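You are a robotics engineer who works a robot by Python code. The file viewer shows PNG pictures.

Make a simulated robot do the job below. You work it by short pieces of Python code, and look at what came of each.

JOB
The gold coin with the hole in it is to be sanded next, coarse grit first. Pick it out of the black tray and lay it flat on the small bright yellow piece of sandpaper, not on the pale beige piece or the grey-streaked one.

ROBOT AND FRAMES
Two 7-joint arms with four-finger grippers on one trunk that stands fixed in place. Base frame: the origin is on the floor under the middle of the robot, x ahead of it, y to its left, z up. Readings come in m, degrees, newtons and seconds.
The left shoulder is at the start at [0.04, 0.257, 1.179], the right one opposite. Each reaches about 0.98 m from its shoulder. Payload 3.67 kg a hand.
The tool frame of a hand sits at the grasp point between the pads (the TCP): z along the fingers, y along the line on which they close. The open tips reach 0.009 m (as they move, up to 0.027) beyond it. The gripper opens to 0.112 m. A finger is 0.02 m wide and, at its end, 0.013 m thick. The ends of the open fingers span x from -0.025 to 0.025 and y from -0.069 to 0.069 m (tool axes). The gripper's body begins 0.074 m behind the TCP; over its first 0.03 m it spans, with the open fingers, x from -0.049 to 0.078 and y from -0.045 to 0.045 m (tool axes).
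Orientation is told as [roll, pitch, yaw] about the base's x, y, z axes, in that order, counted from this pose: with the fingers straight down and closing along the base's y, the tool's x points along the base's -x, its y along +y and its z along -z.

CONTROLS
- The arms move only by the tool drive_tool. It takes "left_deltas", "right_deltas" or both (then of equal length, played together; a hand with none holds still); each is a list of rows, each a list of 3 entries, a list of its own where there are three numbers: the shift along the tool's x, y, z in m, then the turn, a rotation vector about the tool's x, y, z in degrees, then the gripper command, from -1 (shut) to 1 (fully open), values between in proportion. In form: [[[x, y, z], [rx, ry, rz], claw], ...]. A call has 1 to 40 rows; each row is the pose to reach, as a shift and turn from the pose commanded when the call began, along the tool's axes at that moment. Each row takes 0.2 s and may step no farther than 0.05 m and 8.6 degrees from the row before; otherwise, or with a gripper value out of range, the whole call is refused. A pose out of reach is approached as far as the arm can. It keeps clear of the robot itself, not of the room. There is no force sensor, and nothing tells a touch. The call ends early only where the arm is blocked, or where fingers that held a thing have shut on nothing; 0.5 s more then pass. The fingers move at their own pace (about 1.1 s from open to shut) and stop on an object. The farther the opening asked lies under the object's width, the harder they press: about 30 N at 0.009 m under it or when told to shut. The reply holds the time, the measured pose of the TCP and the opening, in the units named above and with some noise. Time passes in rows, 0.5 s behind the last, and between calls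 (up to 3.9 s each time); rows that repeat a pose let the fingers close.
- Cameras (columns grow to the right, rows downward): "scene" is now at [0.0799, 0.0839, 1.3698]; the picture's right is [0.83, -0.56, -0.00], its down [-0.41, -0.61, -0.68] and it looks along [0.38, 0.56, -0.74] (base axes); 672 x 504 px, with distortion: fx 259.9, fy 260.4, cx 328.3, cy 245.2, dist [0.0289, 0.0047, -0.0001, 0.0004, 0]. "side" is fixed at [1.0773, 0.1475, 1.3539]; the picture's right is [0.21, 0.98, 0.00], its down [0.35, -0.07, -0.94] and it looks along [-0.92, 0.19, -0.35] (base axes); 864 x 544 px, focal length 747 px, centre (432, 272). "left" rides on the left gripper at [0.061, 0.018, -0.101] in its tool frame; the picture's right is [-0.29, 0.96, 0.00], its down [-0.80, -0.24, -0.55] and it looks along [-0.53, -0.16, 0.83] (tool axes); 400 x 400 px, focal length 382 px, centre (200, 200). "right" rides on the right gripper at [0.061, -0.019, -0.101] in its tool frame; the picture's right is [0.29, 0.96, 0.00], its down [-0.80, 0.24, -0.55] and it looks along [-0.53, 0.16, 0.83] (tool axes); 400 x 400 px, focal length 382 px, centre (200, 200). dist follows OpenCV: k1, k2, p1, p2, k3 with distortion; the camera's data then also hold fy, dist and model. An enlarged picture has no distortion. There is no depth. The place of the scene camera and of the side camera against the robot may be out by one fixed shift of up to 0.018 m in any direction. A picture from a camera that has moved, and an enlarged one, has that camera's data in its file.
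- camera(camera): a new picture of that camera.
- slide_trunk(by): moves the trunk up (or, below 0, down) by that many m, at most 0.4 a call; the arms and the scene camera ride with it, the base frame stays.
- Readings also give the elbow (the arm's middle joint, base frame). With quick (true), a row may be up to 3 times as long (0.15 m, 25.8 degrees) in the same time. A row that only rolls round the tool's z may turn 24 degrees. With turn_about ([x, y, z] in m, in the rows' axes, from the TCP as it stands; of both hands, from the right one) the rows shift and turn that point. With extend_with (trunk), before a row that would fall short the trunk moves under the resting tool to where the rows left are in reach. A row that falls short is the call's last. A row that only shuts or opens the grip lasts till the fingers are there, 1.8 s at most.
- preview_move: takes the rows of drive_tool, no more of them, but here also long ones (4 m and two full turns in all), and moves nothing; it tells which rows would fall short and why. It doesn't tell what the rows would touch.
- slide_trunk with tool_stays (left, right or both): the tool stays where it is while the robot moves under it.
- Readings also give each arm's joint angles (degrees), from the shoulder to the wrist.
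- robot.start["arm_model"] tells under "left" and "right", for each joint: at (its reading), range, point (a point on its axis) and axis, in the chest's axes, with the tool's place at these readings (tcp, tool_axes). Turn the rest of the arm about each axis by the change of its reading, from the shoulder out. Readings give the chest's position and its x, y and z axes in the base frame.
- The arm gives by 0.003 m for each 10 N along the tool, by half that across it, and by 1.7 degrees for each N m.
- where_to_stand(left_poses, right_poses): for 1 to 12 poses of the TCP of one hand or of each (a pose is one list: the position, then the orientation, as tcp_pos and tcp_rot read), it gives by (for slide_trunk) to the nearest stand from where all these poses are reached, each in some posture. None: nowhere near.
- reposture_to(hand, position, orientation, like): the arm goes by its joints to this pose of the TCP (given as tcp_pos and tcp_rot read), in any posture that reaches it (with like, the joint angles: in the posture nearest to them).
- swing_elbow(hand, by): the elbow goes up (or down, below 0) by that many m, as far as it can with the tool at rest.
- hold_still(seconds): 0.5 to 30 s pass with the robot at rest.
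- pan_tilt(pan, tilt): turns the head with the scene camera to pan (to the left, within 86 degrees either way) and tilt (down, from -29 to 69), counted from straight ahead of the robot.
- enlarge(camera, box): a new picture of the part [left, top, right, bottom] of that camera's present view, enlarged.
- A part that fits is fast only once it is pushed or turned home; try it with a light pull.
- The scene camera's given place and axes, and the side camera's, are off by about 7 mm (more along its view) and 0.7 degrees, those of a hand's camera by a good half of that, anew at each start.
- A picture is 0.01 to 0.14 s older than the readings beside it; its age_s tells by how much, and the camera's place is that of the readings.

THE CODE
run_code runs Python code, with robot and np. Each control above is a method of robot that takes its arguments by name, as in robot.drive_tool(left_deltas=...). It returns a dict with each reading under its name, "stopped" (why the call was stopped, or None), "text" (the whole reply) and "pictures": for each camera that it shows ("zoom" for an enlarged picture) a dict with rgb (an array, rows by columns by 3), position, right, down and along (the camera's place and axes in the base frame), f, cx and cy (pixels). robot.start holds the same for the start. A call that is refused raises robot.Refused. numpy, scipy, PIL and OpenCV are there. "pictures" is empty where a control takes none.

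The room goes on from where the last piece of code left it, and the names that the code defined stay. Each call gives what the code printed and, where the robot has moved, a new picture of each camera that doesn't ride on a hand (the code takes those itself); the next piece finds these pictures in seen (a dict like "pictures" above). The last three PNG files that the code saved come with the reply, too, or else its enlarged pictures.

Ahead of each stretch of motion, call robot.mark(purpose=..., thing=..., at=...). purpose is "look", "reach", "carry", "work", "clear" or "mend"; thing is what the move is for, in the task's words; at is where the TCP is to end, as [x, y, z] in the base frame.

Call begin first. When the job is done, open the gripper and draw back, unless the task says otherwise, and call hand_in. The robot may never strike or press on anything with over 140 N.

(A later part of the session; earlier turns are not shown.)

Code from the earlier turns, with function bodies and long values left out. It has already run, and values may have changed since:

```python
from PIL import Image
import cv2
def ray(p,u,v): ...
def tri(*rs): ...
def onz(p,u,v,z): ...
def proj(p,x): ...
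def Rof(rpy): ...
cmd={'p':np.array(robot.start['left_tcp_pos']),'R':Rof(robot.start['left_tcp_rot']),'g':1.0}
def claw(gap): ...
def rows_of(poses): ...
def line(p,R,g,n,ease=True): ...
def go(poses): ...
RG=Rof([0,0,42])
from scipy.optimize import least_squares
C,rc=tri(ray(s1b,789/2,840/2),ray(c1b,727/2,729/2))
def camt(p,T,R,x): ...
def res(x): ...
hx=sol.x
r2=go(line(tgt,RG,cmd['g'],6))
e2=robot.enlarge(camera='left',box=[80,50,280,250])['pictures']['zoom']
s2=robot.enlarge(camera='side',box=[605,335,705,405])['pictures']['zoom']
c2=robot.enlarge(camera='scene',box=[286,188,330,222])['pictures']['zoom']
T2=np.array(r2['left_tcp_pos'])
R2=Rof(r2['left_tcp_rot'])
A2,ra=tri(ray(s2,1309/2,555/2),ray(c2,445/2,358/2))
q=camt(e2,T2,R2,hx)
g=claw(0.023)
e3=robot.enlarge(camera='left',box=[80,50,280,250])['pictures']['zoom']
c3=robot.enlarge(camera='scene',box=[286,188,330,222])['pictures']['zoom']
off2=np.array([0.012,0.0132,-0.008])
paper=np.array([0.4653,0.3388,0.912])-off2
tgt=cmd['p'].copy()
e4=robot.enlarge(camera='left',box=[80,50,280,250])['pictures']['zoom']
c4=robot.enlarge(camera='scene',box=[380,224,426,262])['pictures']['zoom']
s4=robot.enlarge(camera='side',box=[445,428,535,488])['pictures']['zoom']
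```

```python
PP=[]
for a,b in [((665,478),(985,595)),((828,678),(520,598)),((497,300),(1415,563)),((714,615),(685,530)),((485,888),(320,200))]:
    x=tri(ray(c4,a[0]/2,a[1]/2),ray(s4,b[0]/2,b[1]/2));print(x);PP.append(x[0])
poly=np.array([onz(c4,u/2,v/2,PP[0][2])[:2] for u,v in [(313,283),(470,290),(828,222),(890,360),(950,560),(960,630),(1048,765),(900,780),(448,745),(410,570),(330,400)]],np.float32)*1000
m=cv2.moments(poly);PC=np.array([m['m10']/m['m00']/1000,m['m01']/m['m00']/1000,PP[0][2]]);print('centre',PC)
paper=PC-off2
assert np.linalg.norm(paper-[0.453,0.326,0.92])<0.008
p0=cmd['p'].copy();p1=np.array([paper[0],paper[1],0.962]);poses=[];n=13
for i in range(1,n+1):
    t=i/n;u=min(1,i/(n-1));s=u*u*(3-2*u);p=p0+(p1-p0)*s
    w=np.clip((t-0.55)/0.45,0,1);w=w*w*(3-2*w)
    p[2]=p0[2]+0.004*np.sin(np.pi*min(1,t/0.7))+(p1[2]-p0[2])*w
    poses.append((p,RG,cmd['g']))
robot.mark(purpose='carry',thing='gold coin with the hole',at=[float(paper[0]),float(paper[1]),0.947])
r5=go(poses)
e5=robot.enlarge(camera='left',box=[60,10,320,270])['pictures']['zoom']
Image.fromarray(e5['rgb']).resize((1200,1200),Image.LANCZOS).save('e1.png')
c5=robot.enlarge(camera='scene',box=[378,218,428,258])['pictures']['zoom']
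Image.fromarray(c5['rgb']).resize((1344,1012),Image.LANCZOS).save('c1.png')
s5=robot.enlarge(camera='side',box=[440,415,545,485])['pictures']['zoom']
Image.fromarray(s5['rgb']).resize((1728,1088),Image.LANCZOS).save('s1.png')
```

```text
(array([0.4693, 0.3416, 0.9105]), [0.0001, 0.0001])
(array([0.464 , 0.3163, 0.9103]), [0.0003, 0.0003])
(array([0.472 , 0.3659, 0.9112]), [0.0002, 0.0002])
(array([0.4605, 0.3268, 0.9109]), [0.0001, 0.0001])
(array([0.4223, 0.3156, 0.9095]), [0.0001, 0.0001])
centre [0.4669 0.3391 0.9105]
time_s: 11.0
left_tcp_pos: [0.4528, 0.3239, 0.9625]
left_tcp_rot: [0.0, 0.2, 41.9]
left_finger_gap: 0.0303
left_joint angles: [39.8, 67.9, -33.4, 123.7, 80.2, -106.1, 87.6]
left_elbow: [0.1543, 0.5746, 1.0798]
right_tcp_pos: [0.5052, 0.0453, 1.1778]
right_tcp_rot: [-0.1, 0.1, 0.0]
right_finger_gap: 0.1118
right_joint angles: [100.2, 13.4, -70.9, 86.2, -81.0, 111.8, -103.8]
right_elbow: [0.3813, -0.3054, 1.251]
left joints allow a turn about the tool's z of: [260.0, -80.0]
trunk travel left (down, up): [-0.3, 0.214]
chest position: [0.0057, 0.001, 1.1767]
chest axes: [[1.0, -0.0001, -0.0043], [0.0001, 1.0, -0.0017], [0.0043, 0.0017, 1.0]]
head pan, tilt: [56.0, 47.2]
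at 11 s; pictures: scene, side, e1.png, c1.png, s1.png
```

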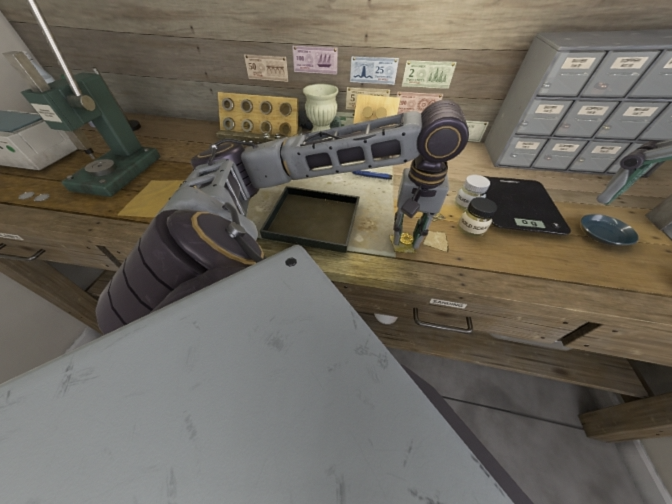

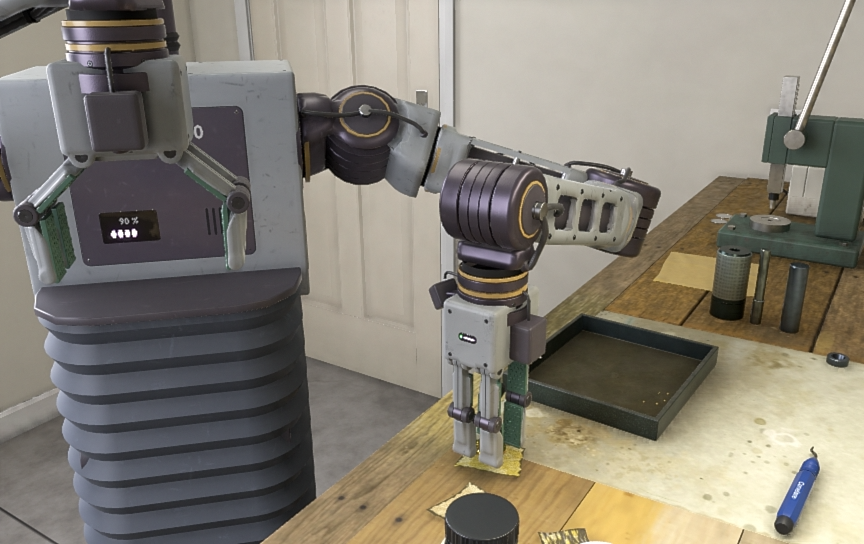

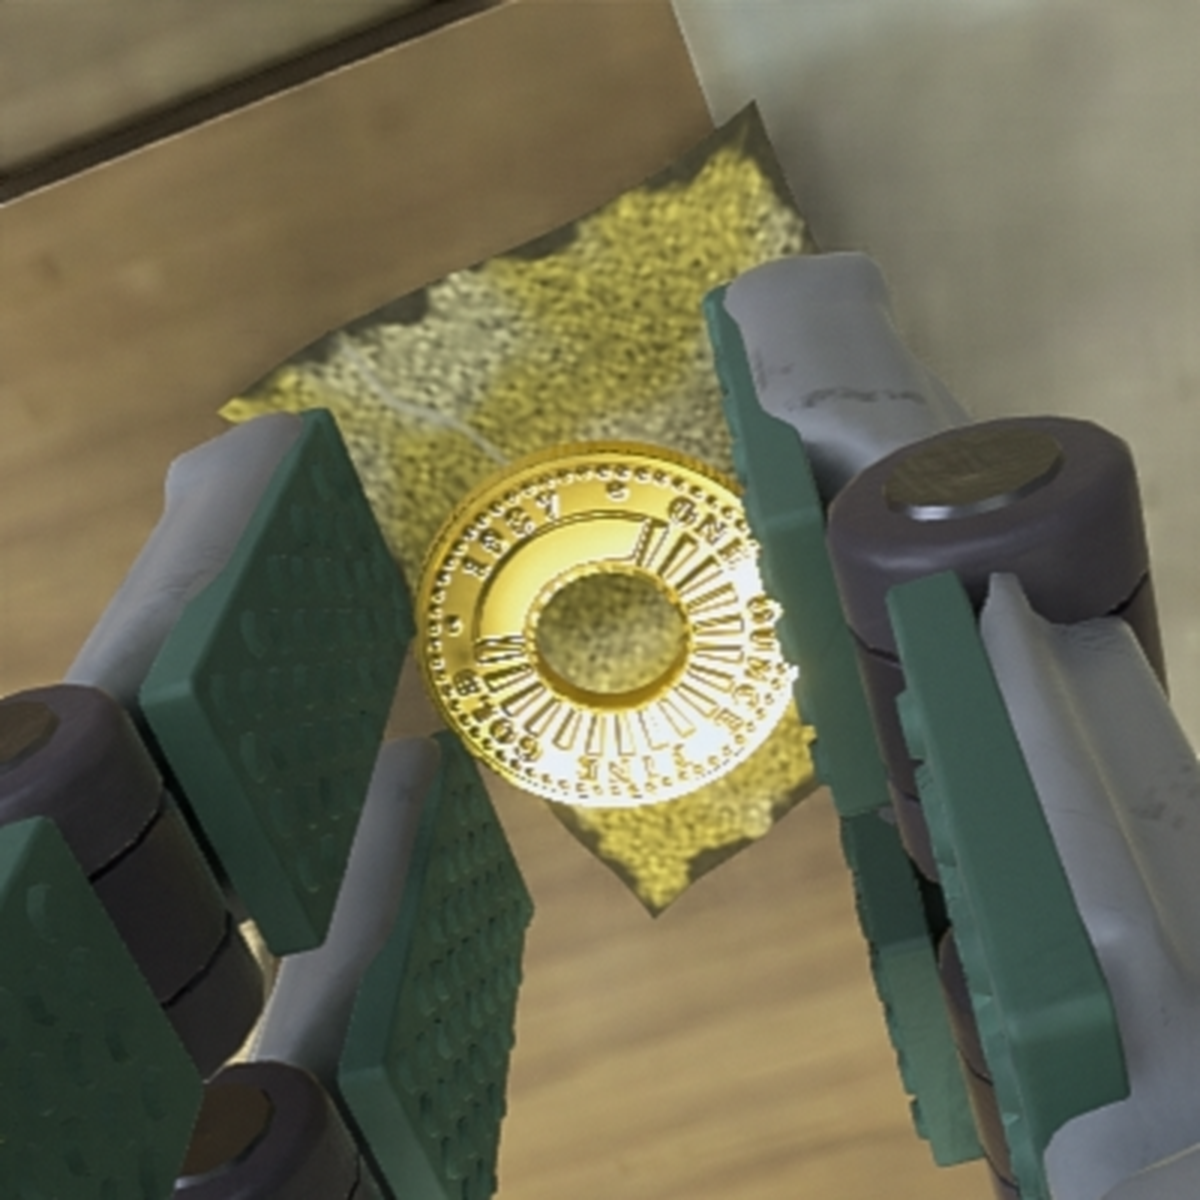

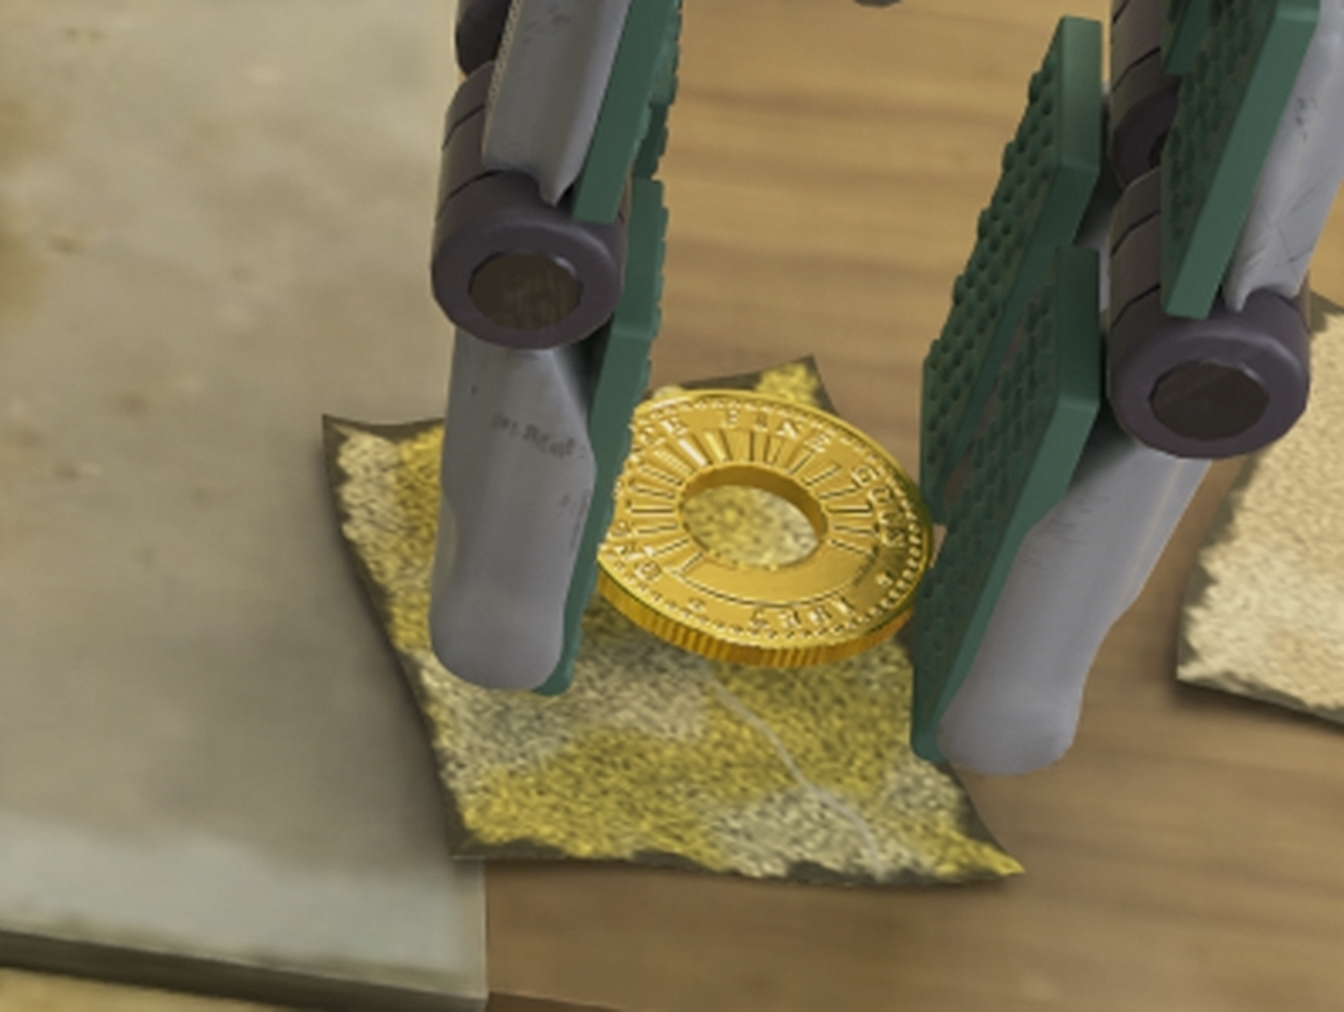

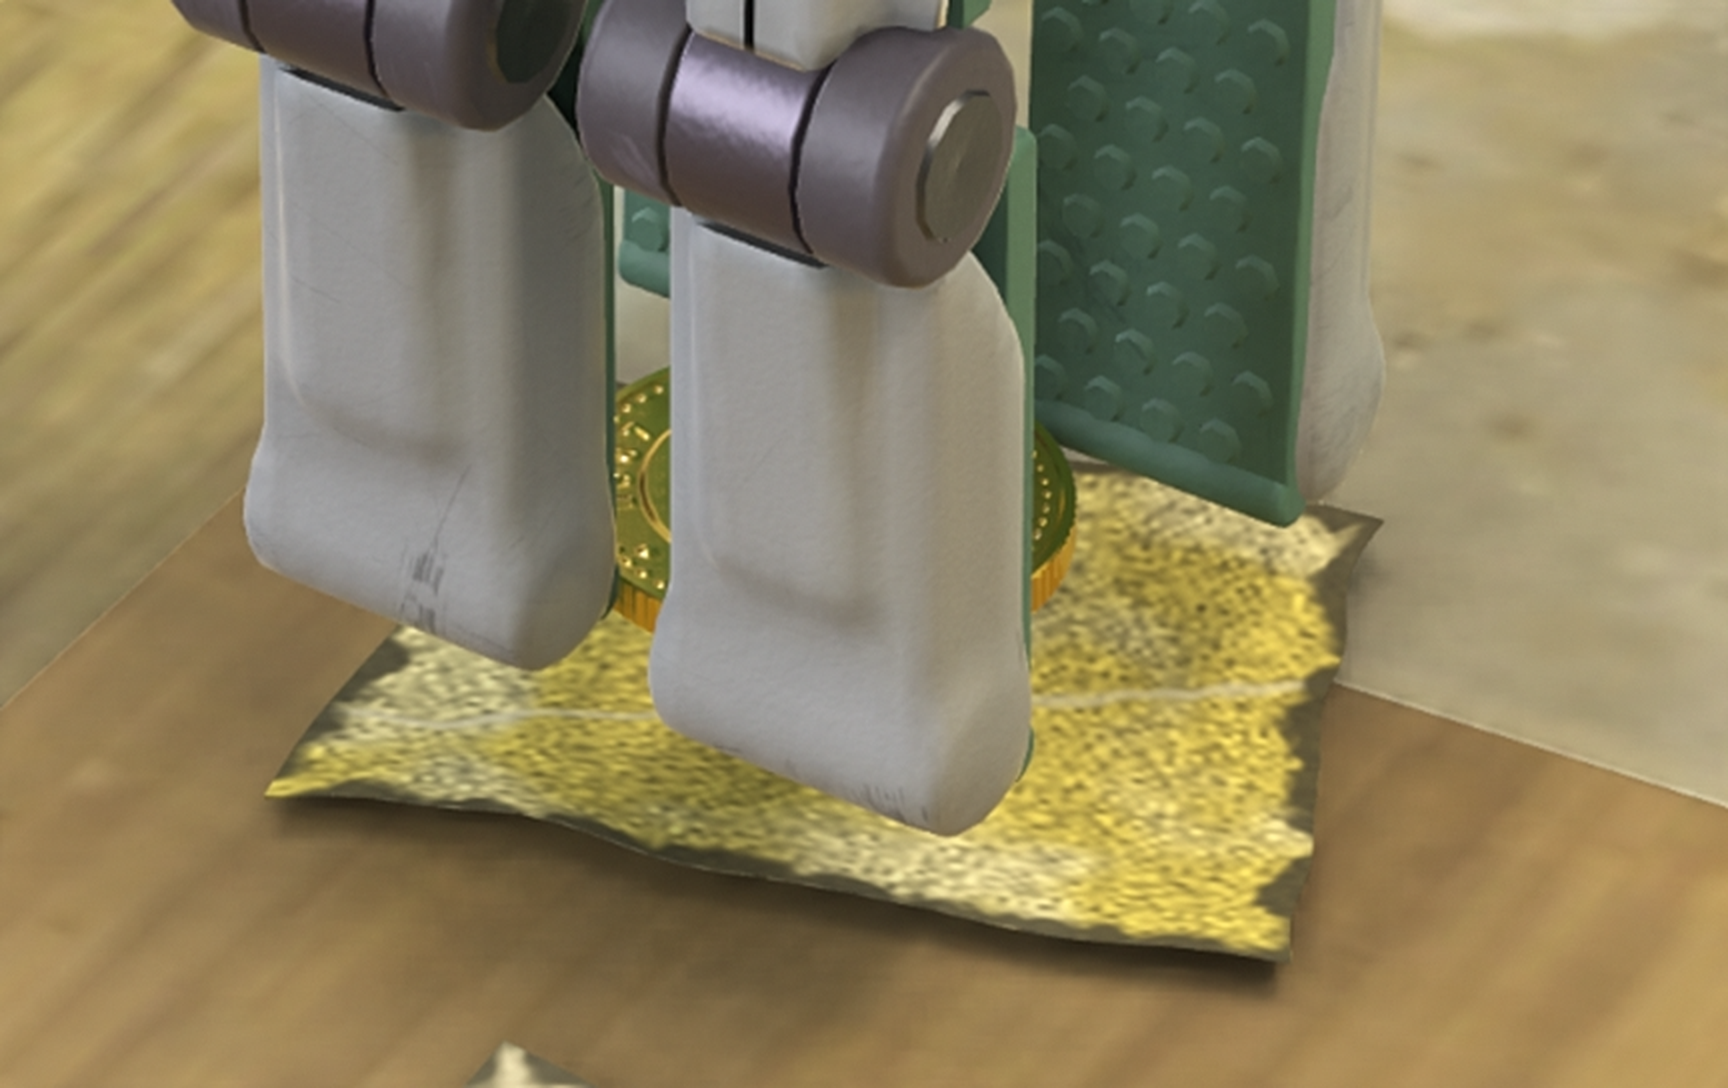

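```python
T5=np.array(r5['left_tcp_pos']);R5=Rof(r5['left_tcp_rot'])
B5=tri(ray(s5,620/2,280/2),ray(c5,566/2,694/2));print('pad tip',B5)
print('other tip',onz(s5,1288/2,526/2,B5[0][2]+0.0005))
cc=onz(c5,756/2,517/2,B5[0][2]+0.003);print('coin',cc,'paper',PC,PC-cc)
print('coin tri',tri(ray(c5,756/2,517/2),ray(s5,833/2,484/2)))
cor=[]
for a,b in [((323,414),(1384,520)),((812,356),(1289,960)),((1025,873),(265,797))]:
    x=tri(ray(c5,a[0]/2,a[1]/2),ray(s5,b[0]/2,b[1]/2));print(x);cor.append(x[0])
# hand camera: solve the paper's place in the tool frame
q=camt(e5,T5,R5,hx)
W=np.array([cor[1],cor[2],[0.4293,0.3273,0.9132]]);U=np.array([(655,918),(217,411),(754,98)])/3
f=lambda t:(np.array([proj(q,R5.T@(w-PC)+t) for w in W])-U).ravel()
so=least_squares(f,[0,0,0.045]);print('paper centre in tool',so.x,so.fun)
print('coin in tool',onz(q,612/3,640/3,0.024))
```

```text
pad tip (array([0.4403, 0.3286, 0.9265]), [0.0, 0.0])
other tip [0.4772 0.3627 0.927 ]
coin [0.4682 0.3332 0.9295] paper [0.4669 0.3391 0.9105] [-0.0012  0.0059 -0.019 ]
coin tri (array([0.4692, 0.3344, 0.9285]), [0.0005, 0.0005])
(array([0.4581, 0.3763, 0.913 ]), [0.0, 0.0])
(array([0.5029, 0.355 , 0.9134]), [0.0, 0.0])
(array([0.4712, 0.2971, 0.9119]), [0.0, 0.0])
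paper centre in tool [-0.0041  0.0043  0.0444] [ 1.6535  0.9215  0.0112 -1.6529 -1.2681  0.7915]
coin in tool [-0.0014 -0.0006  0.024 ]
at 11 s; pictures: none, as the robot has not moved
```

```python
tgt=cmd['p']+np.array([-0.0016,0.005,-0.0165])
robot.mark(purpose='carry',thing='gold coin with the hole',at=[float(a) for a in tgt])
p0=cmd['p'].copy();poses=[]
for sx,sz in [(0.35,0.15),(0.8,0.45),(1,0.75),(1,0.93),(1,1)]:
    poses.append((p0+(tgt-p0)*[sx,sx,sz],RG,cmd['g']))
r6=go(poses)
def looks():
    e=robot.enlarge(camera='left',box=[60,10,320,270])['pictures']['zoom']
    Image.fromarray(e['rgb']).resize((1200,1200),Image.LANCZOS).save('e1.png')
    c=robot.enlarge(camera='scene',box=[378,218,428,258])['pictures']['zoom']
    Image.fromarray(c['rgb']).resize((1344,1012),Image.LANCZOS).save('c1.png')
    s=robot.enlarge(camera='side',box=[440,415,545,485])['pictures']['zoom']
    Image.fromarray(s['rgb']).resize((1728,1088),Image.LANCZOS).save('s1.png')
    return e,c,s
e6,c6,s6=looks()
```

```text
time_s: 12.3
left_tcp_pos: [0.4527, 0.3287, 0.9488]
left_tcp_rot: [-0.1, 0.0, 42.1]
left_finger_gap: 0.0303
left_joint angles: [37.8, 69.2, -33.6, 123.7, 79.3, -103.8, 86.7]
left_elbow: [0.1498, 0.5789, 1.0826]
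right_tcp_pos: [0.5048, 0.0449, 1.1779]
right_tcp_rot: [-0.1, 0.1, 0.0]
right_finger_gap: 0.1118
right_joint angles: [100.2, 13.4, -70.9, 86.2, -81.0, 111.8, -103.8]
right_elbow: [0.3813, -0.3054, 1.251]
left joints allow a turn about the tool's z of: [260.0, -90.0]
trunk travel left (down, up): [-0.3, 0.214]
chest position: [0.0052, 0.0007, 1.1767]
chest axes: [[1.0, 0.0, -0.0039], [0.0, 1.0, -0.0015], [0.0039, 0.0015, 1.0]]
head pan, tilt: [56.0, 47.2]
at 12 s; pictures: scene, side, e1.png, c1.png, s1.png
```

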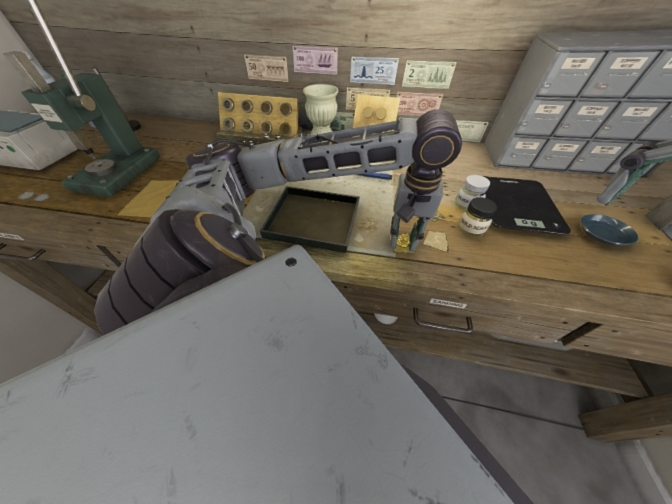

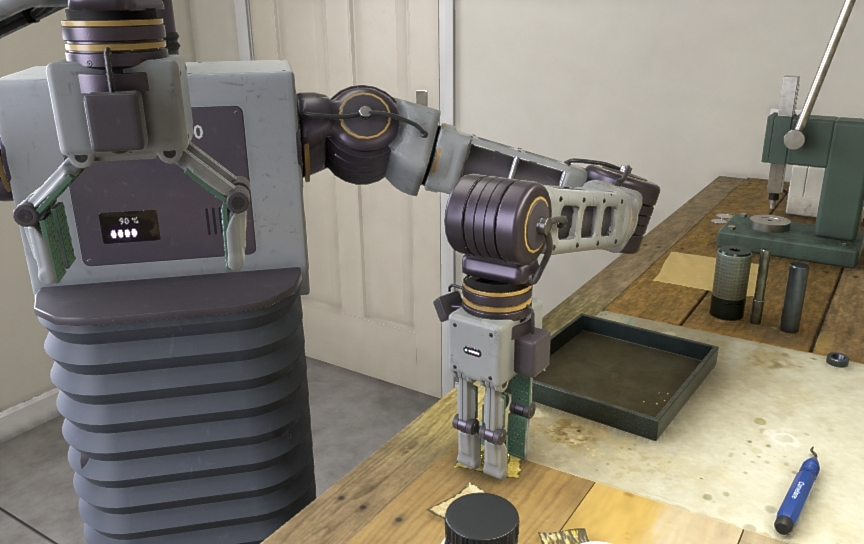

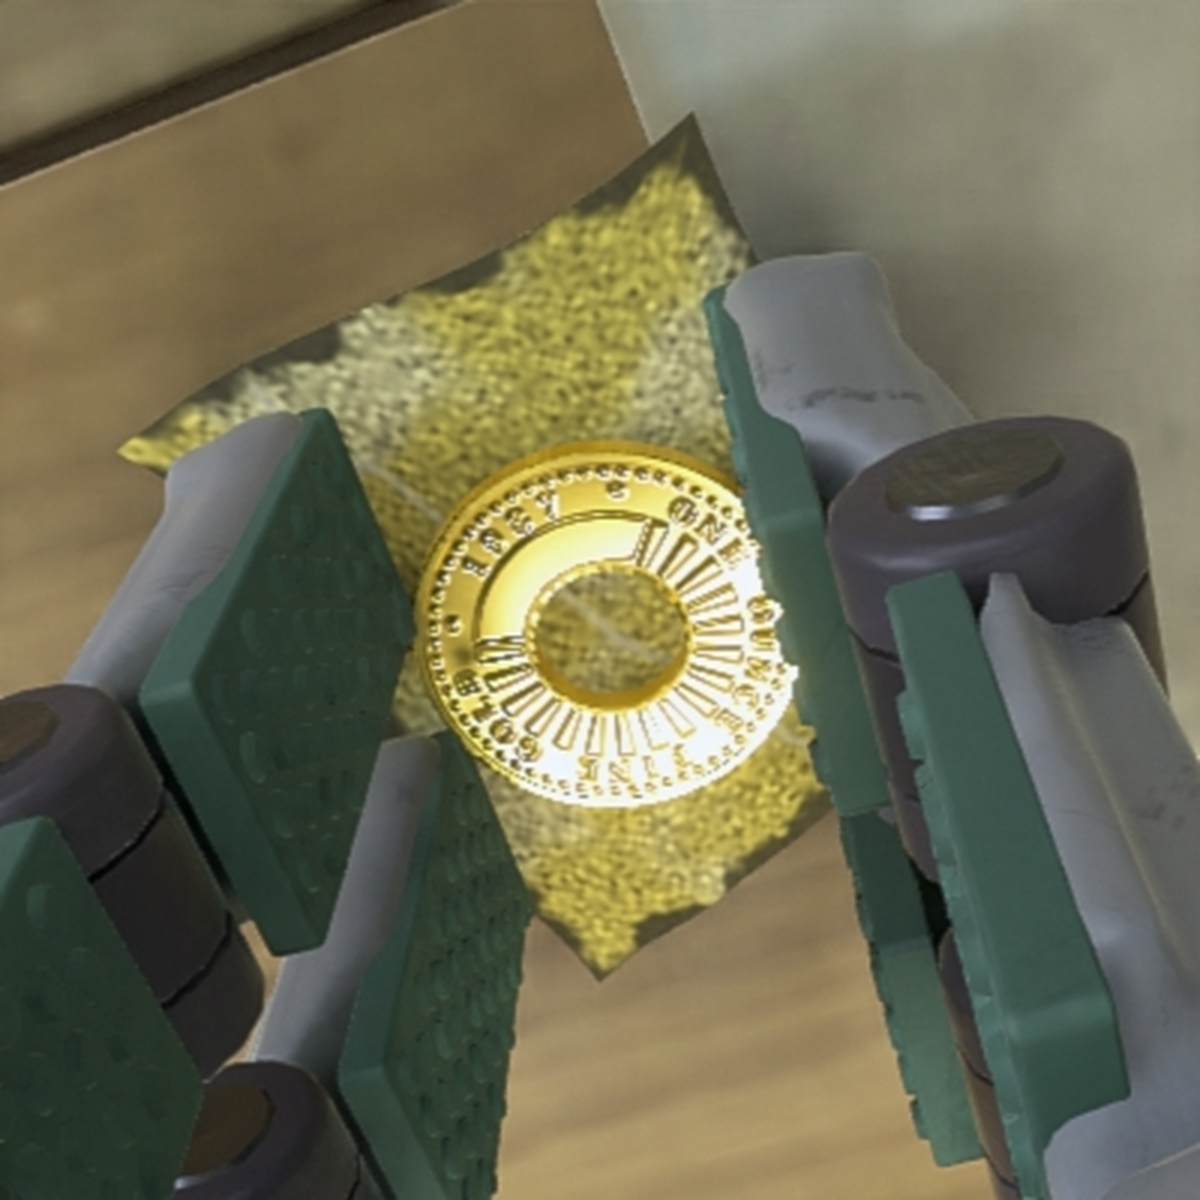

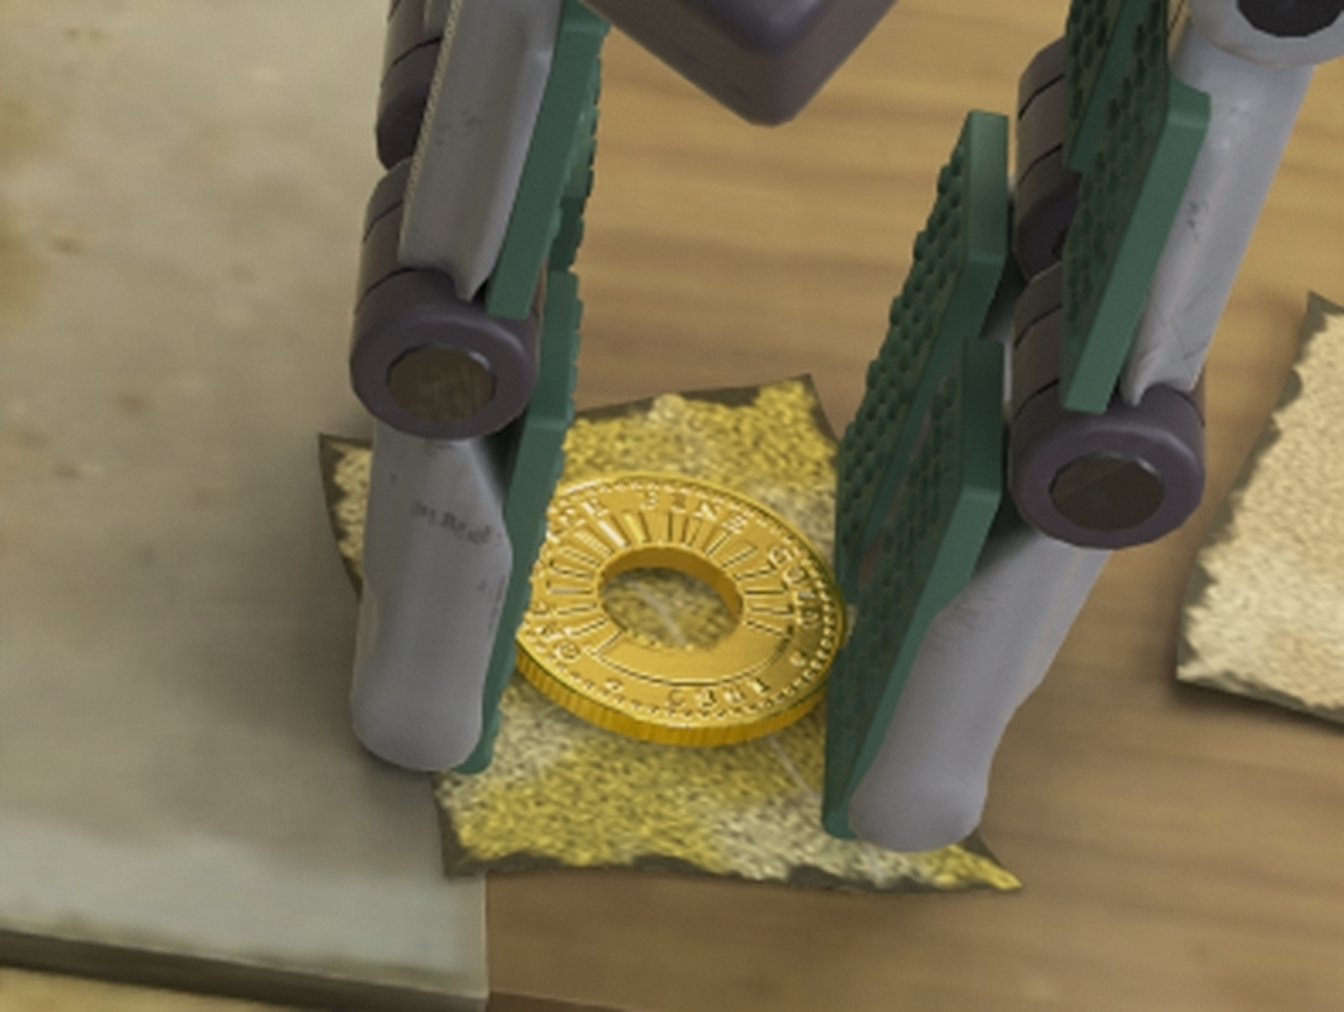

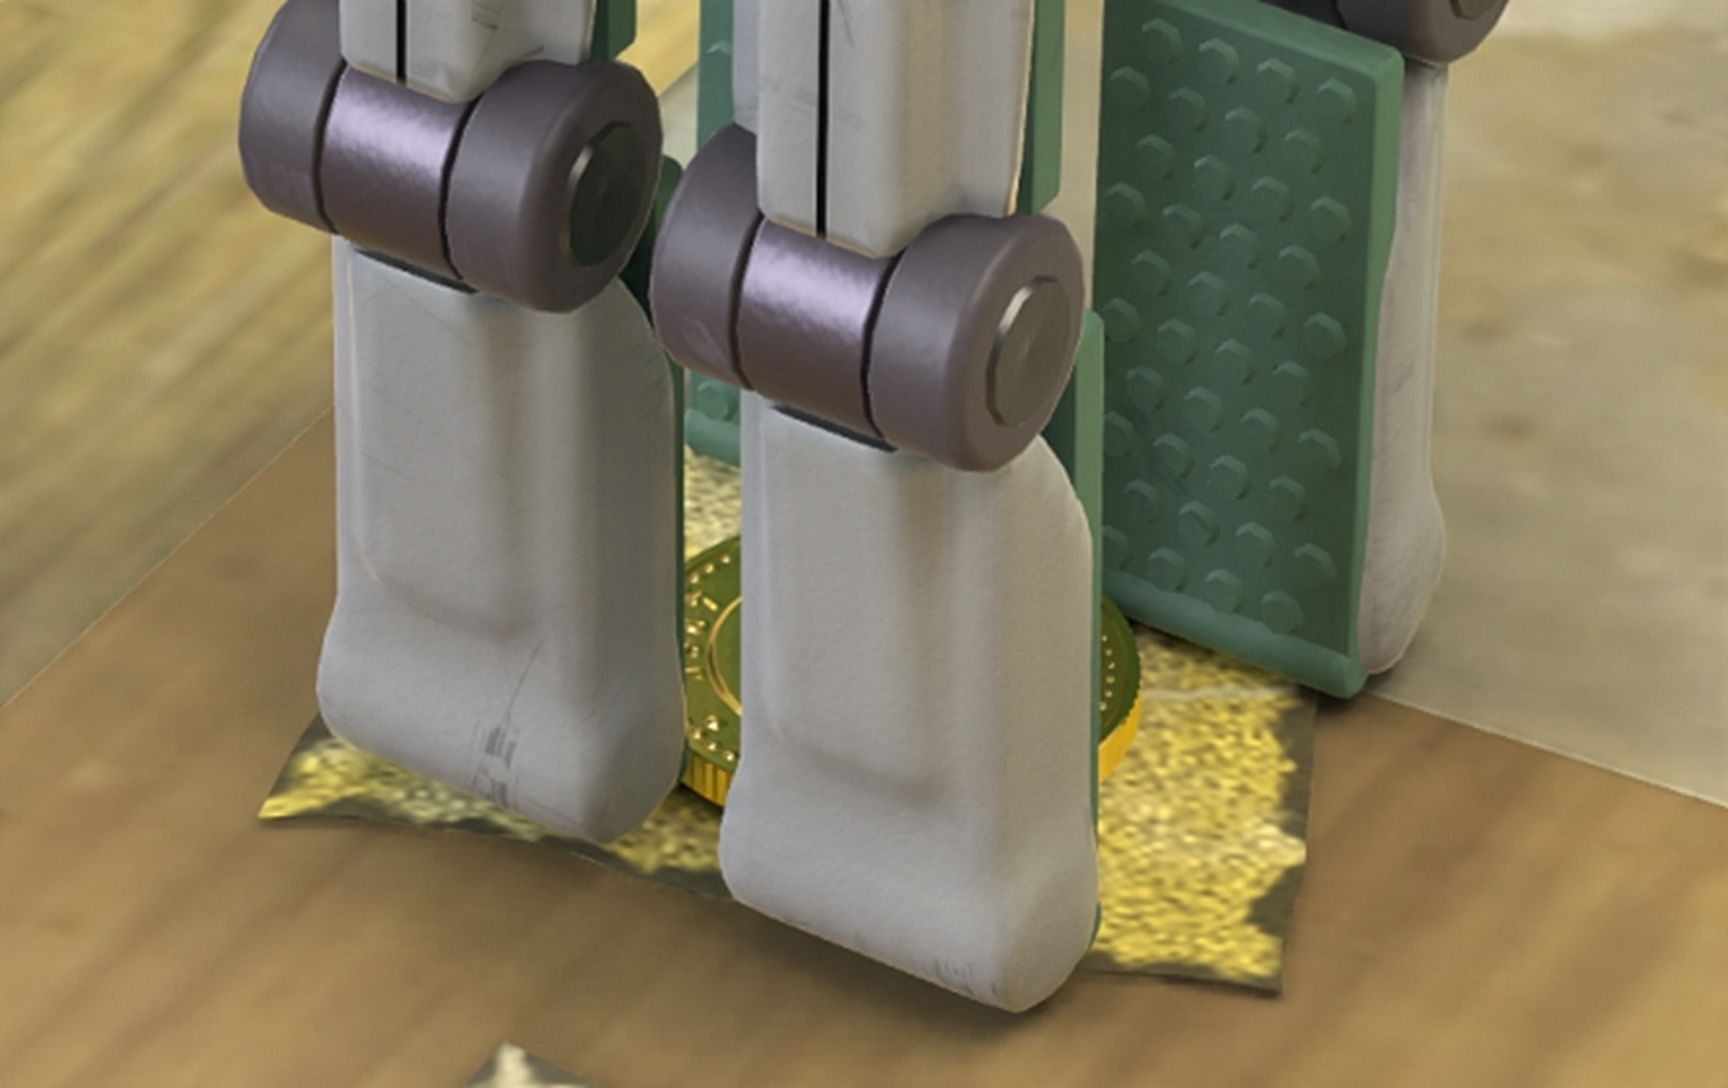

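```python
print('tip',tri(ray(s6,686/2,447/2),ray(c6,484/2,772/2)))
for a,b in [((809,374),(1282,995)),((1022,886),(257,820))]:
    print(tri(ray(c6,a[0]/2,a[1]/2),ray(s6,b[0]/2,b[1]/2)))
print('coin',onz(c6,672/2,598/2,0.9155),PC)
print('crease',proj(c6,PP[0])*2,proj(s6,PP[2])*2)
```

```text
tip (array([0.4388, 0.3338, 0.9119]), [0.0, 0.0])
(array([0.5029, 0.3547, 0.911 ]), [0.0001, 0.0001])
(array([0.4711, 0.2967, 0.9102]), [0.0001, 0.0001])
coin [0.4662 0.338  0.9155] [0.4669 0.3391 0.9105]
crease [657.6592 598.006 ] [1300.7075  683.0447]
at 12 s; pictures: none, as the robot has not moved
```

```python
p0=cmd['p'].copy()
poses=[(p0+[0,0,0.002],RG,claw(0.031)),(p0+[0,0,0.002],RG,claw(0.042))]
for dz,gp in [(0.007,0.042),(0.020,0.046),(0.045,0.06),(0.075,0.078),(0.103,0.096),(0.122,0.112),(0.13,0.112)]:
    poses.append((p0+[0,0,dz],RG,claw(gp)))
pv=robot.preview_move(left_deltas=rows_of(poses));print(pv['text'])
if 'every row is in reach' in pv['text']:
    robot.mark(purpose='clear',thing='gold coin with the hole',at=[float(a) for a in poses[-1][0]])
    r7=go(poses)
    e7,c7,s7=looks()
```

```text
every row is in reach
time_s: 15.0
left_tcp_pos: [0.4508, 0.3296, 1.078]
left_tcp_rot: [-0.1, -0.2, 42.0]
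left_finger_gap: 0.1117
left_joint angles: [69.3, 70.9, -48.4, 120.7, 95.1, -112.2, 90.3]
left_elbow: [0.1768, 0.5769, 1.1451]
right_tcp_pos: [0.5051, 0.0453, 1.178]
right_tcp_rot: [-0.1, 0.1, 0.1]
right_finger_gap: 0.1118
right_joint angles: [100.4, 13.3, -70.8, 86.0, -80.8, 112.0, -103.8]
right_elbow: [0.3795, -0.3073, 1.2485]
left joints allow a turn about the tool's z of: [260.0, -80.0]
trunk travel left (down, up): [-0.3, 0.214]
chest position: [0.0057, 0.0021, 1.1747]
chest axes: [[1.0, 0.0, -0.0044], [0.0, 1.0, -0.0018], [0.0044, 0.0018, 1.0]]
head pan, tilt: [56.0, 47.2]
at 15 s; pictures: scene, side, e1.png, c1.png, s1.png
```

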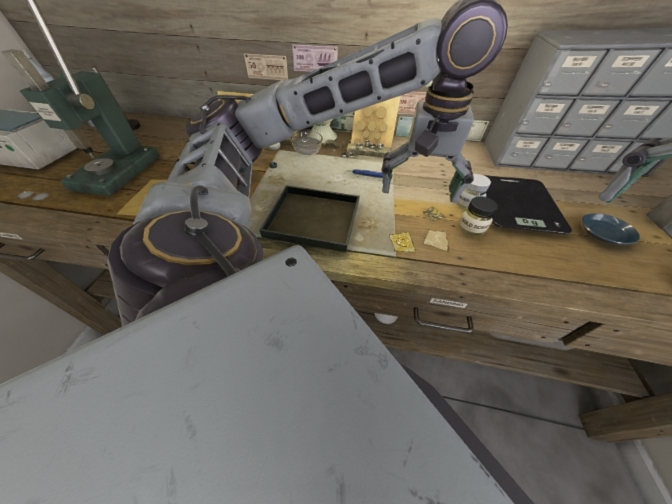

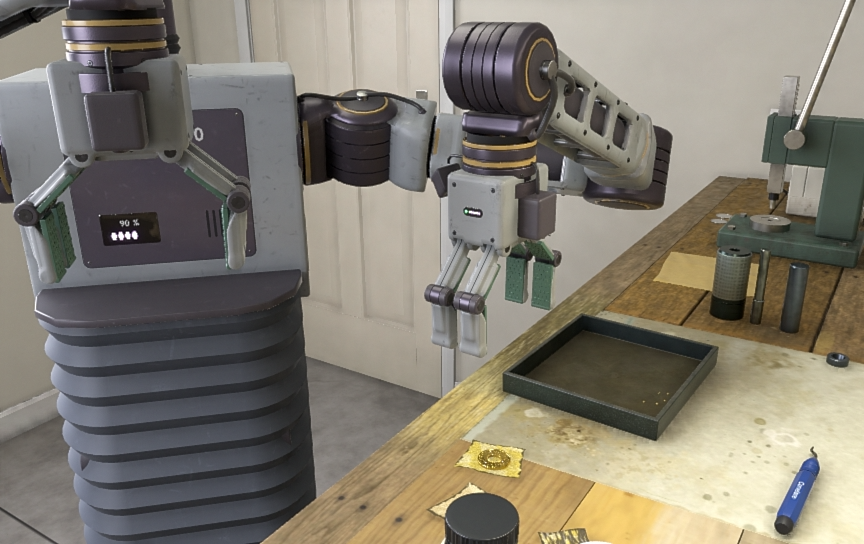

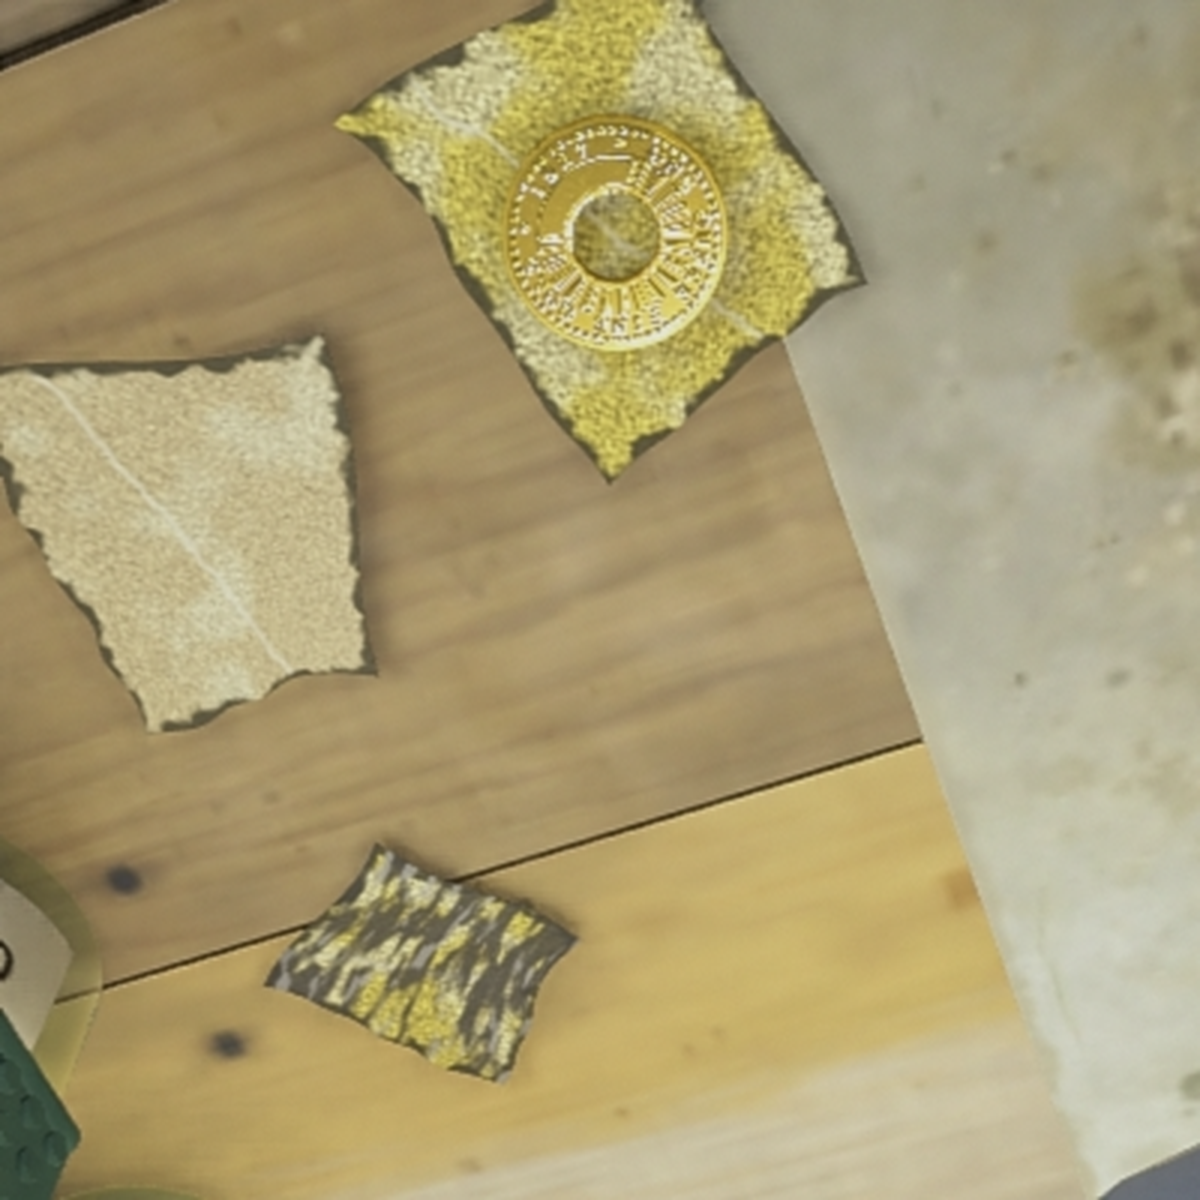

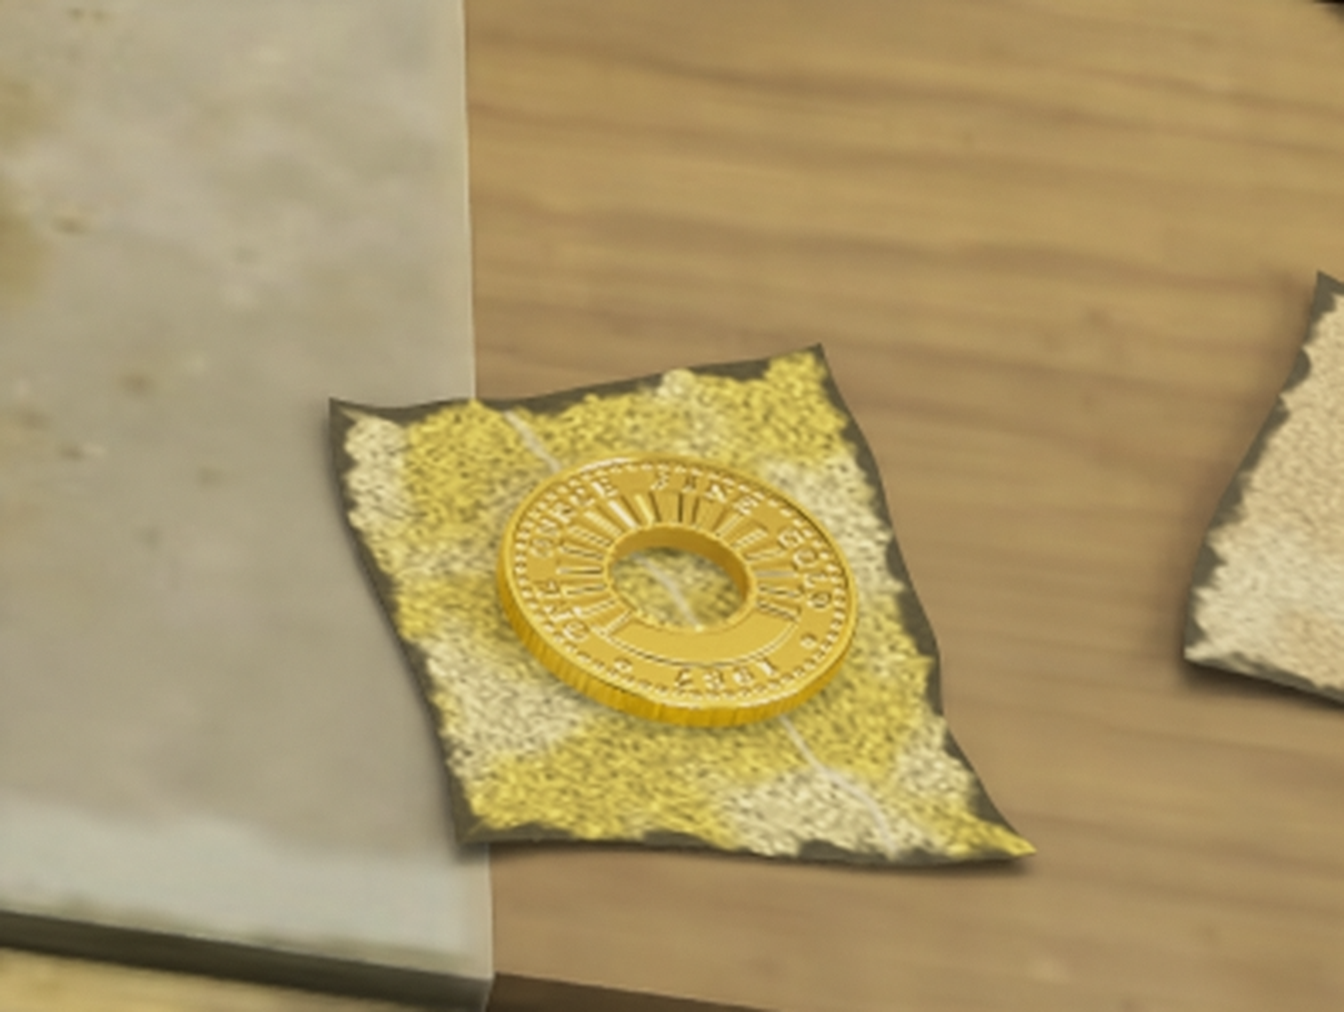

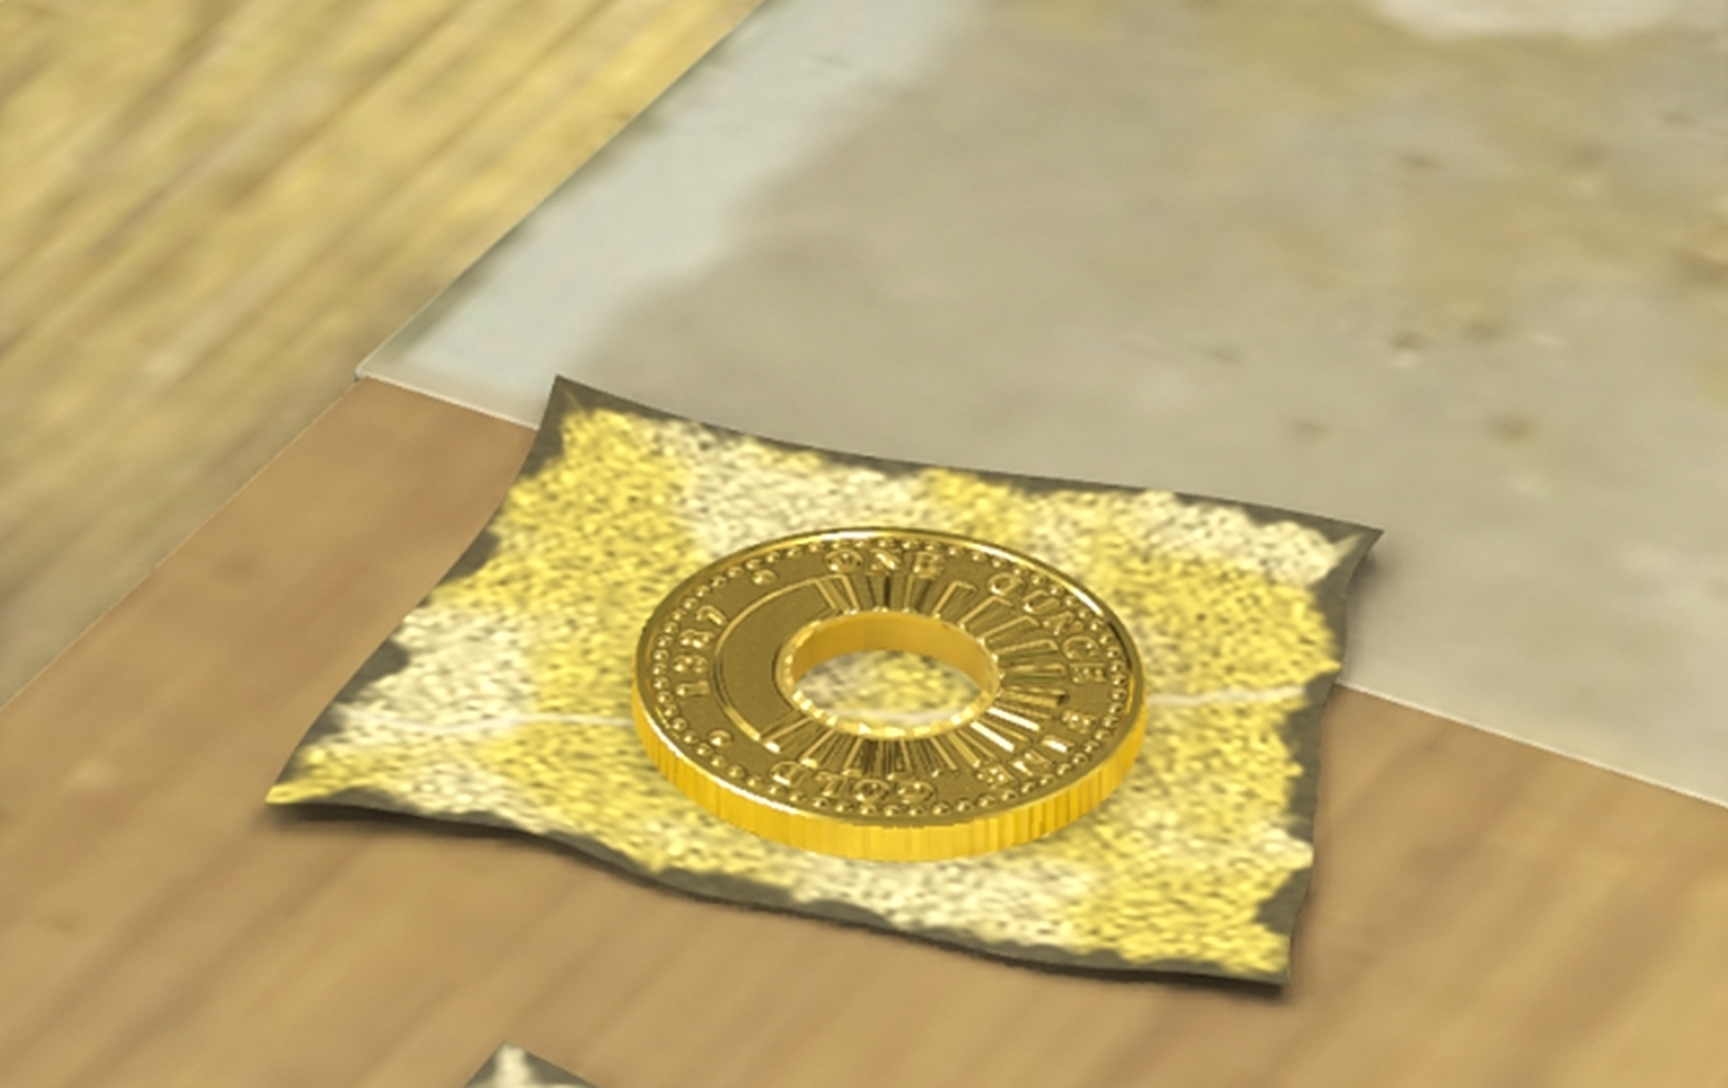

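Request:
hand_in()

```text
Handed in.
```

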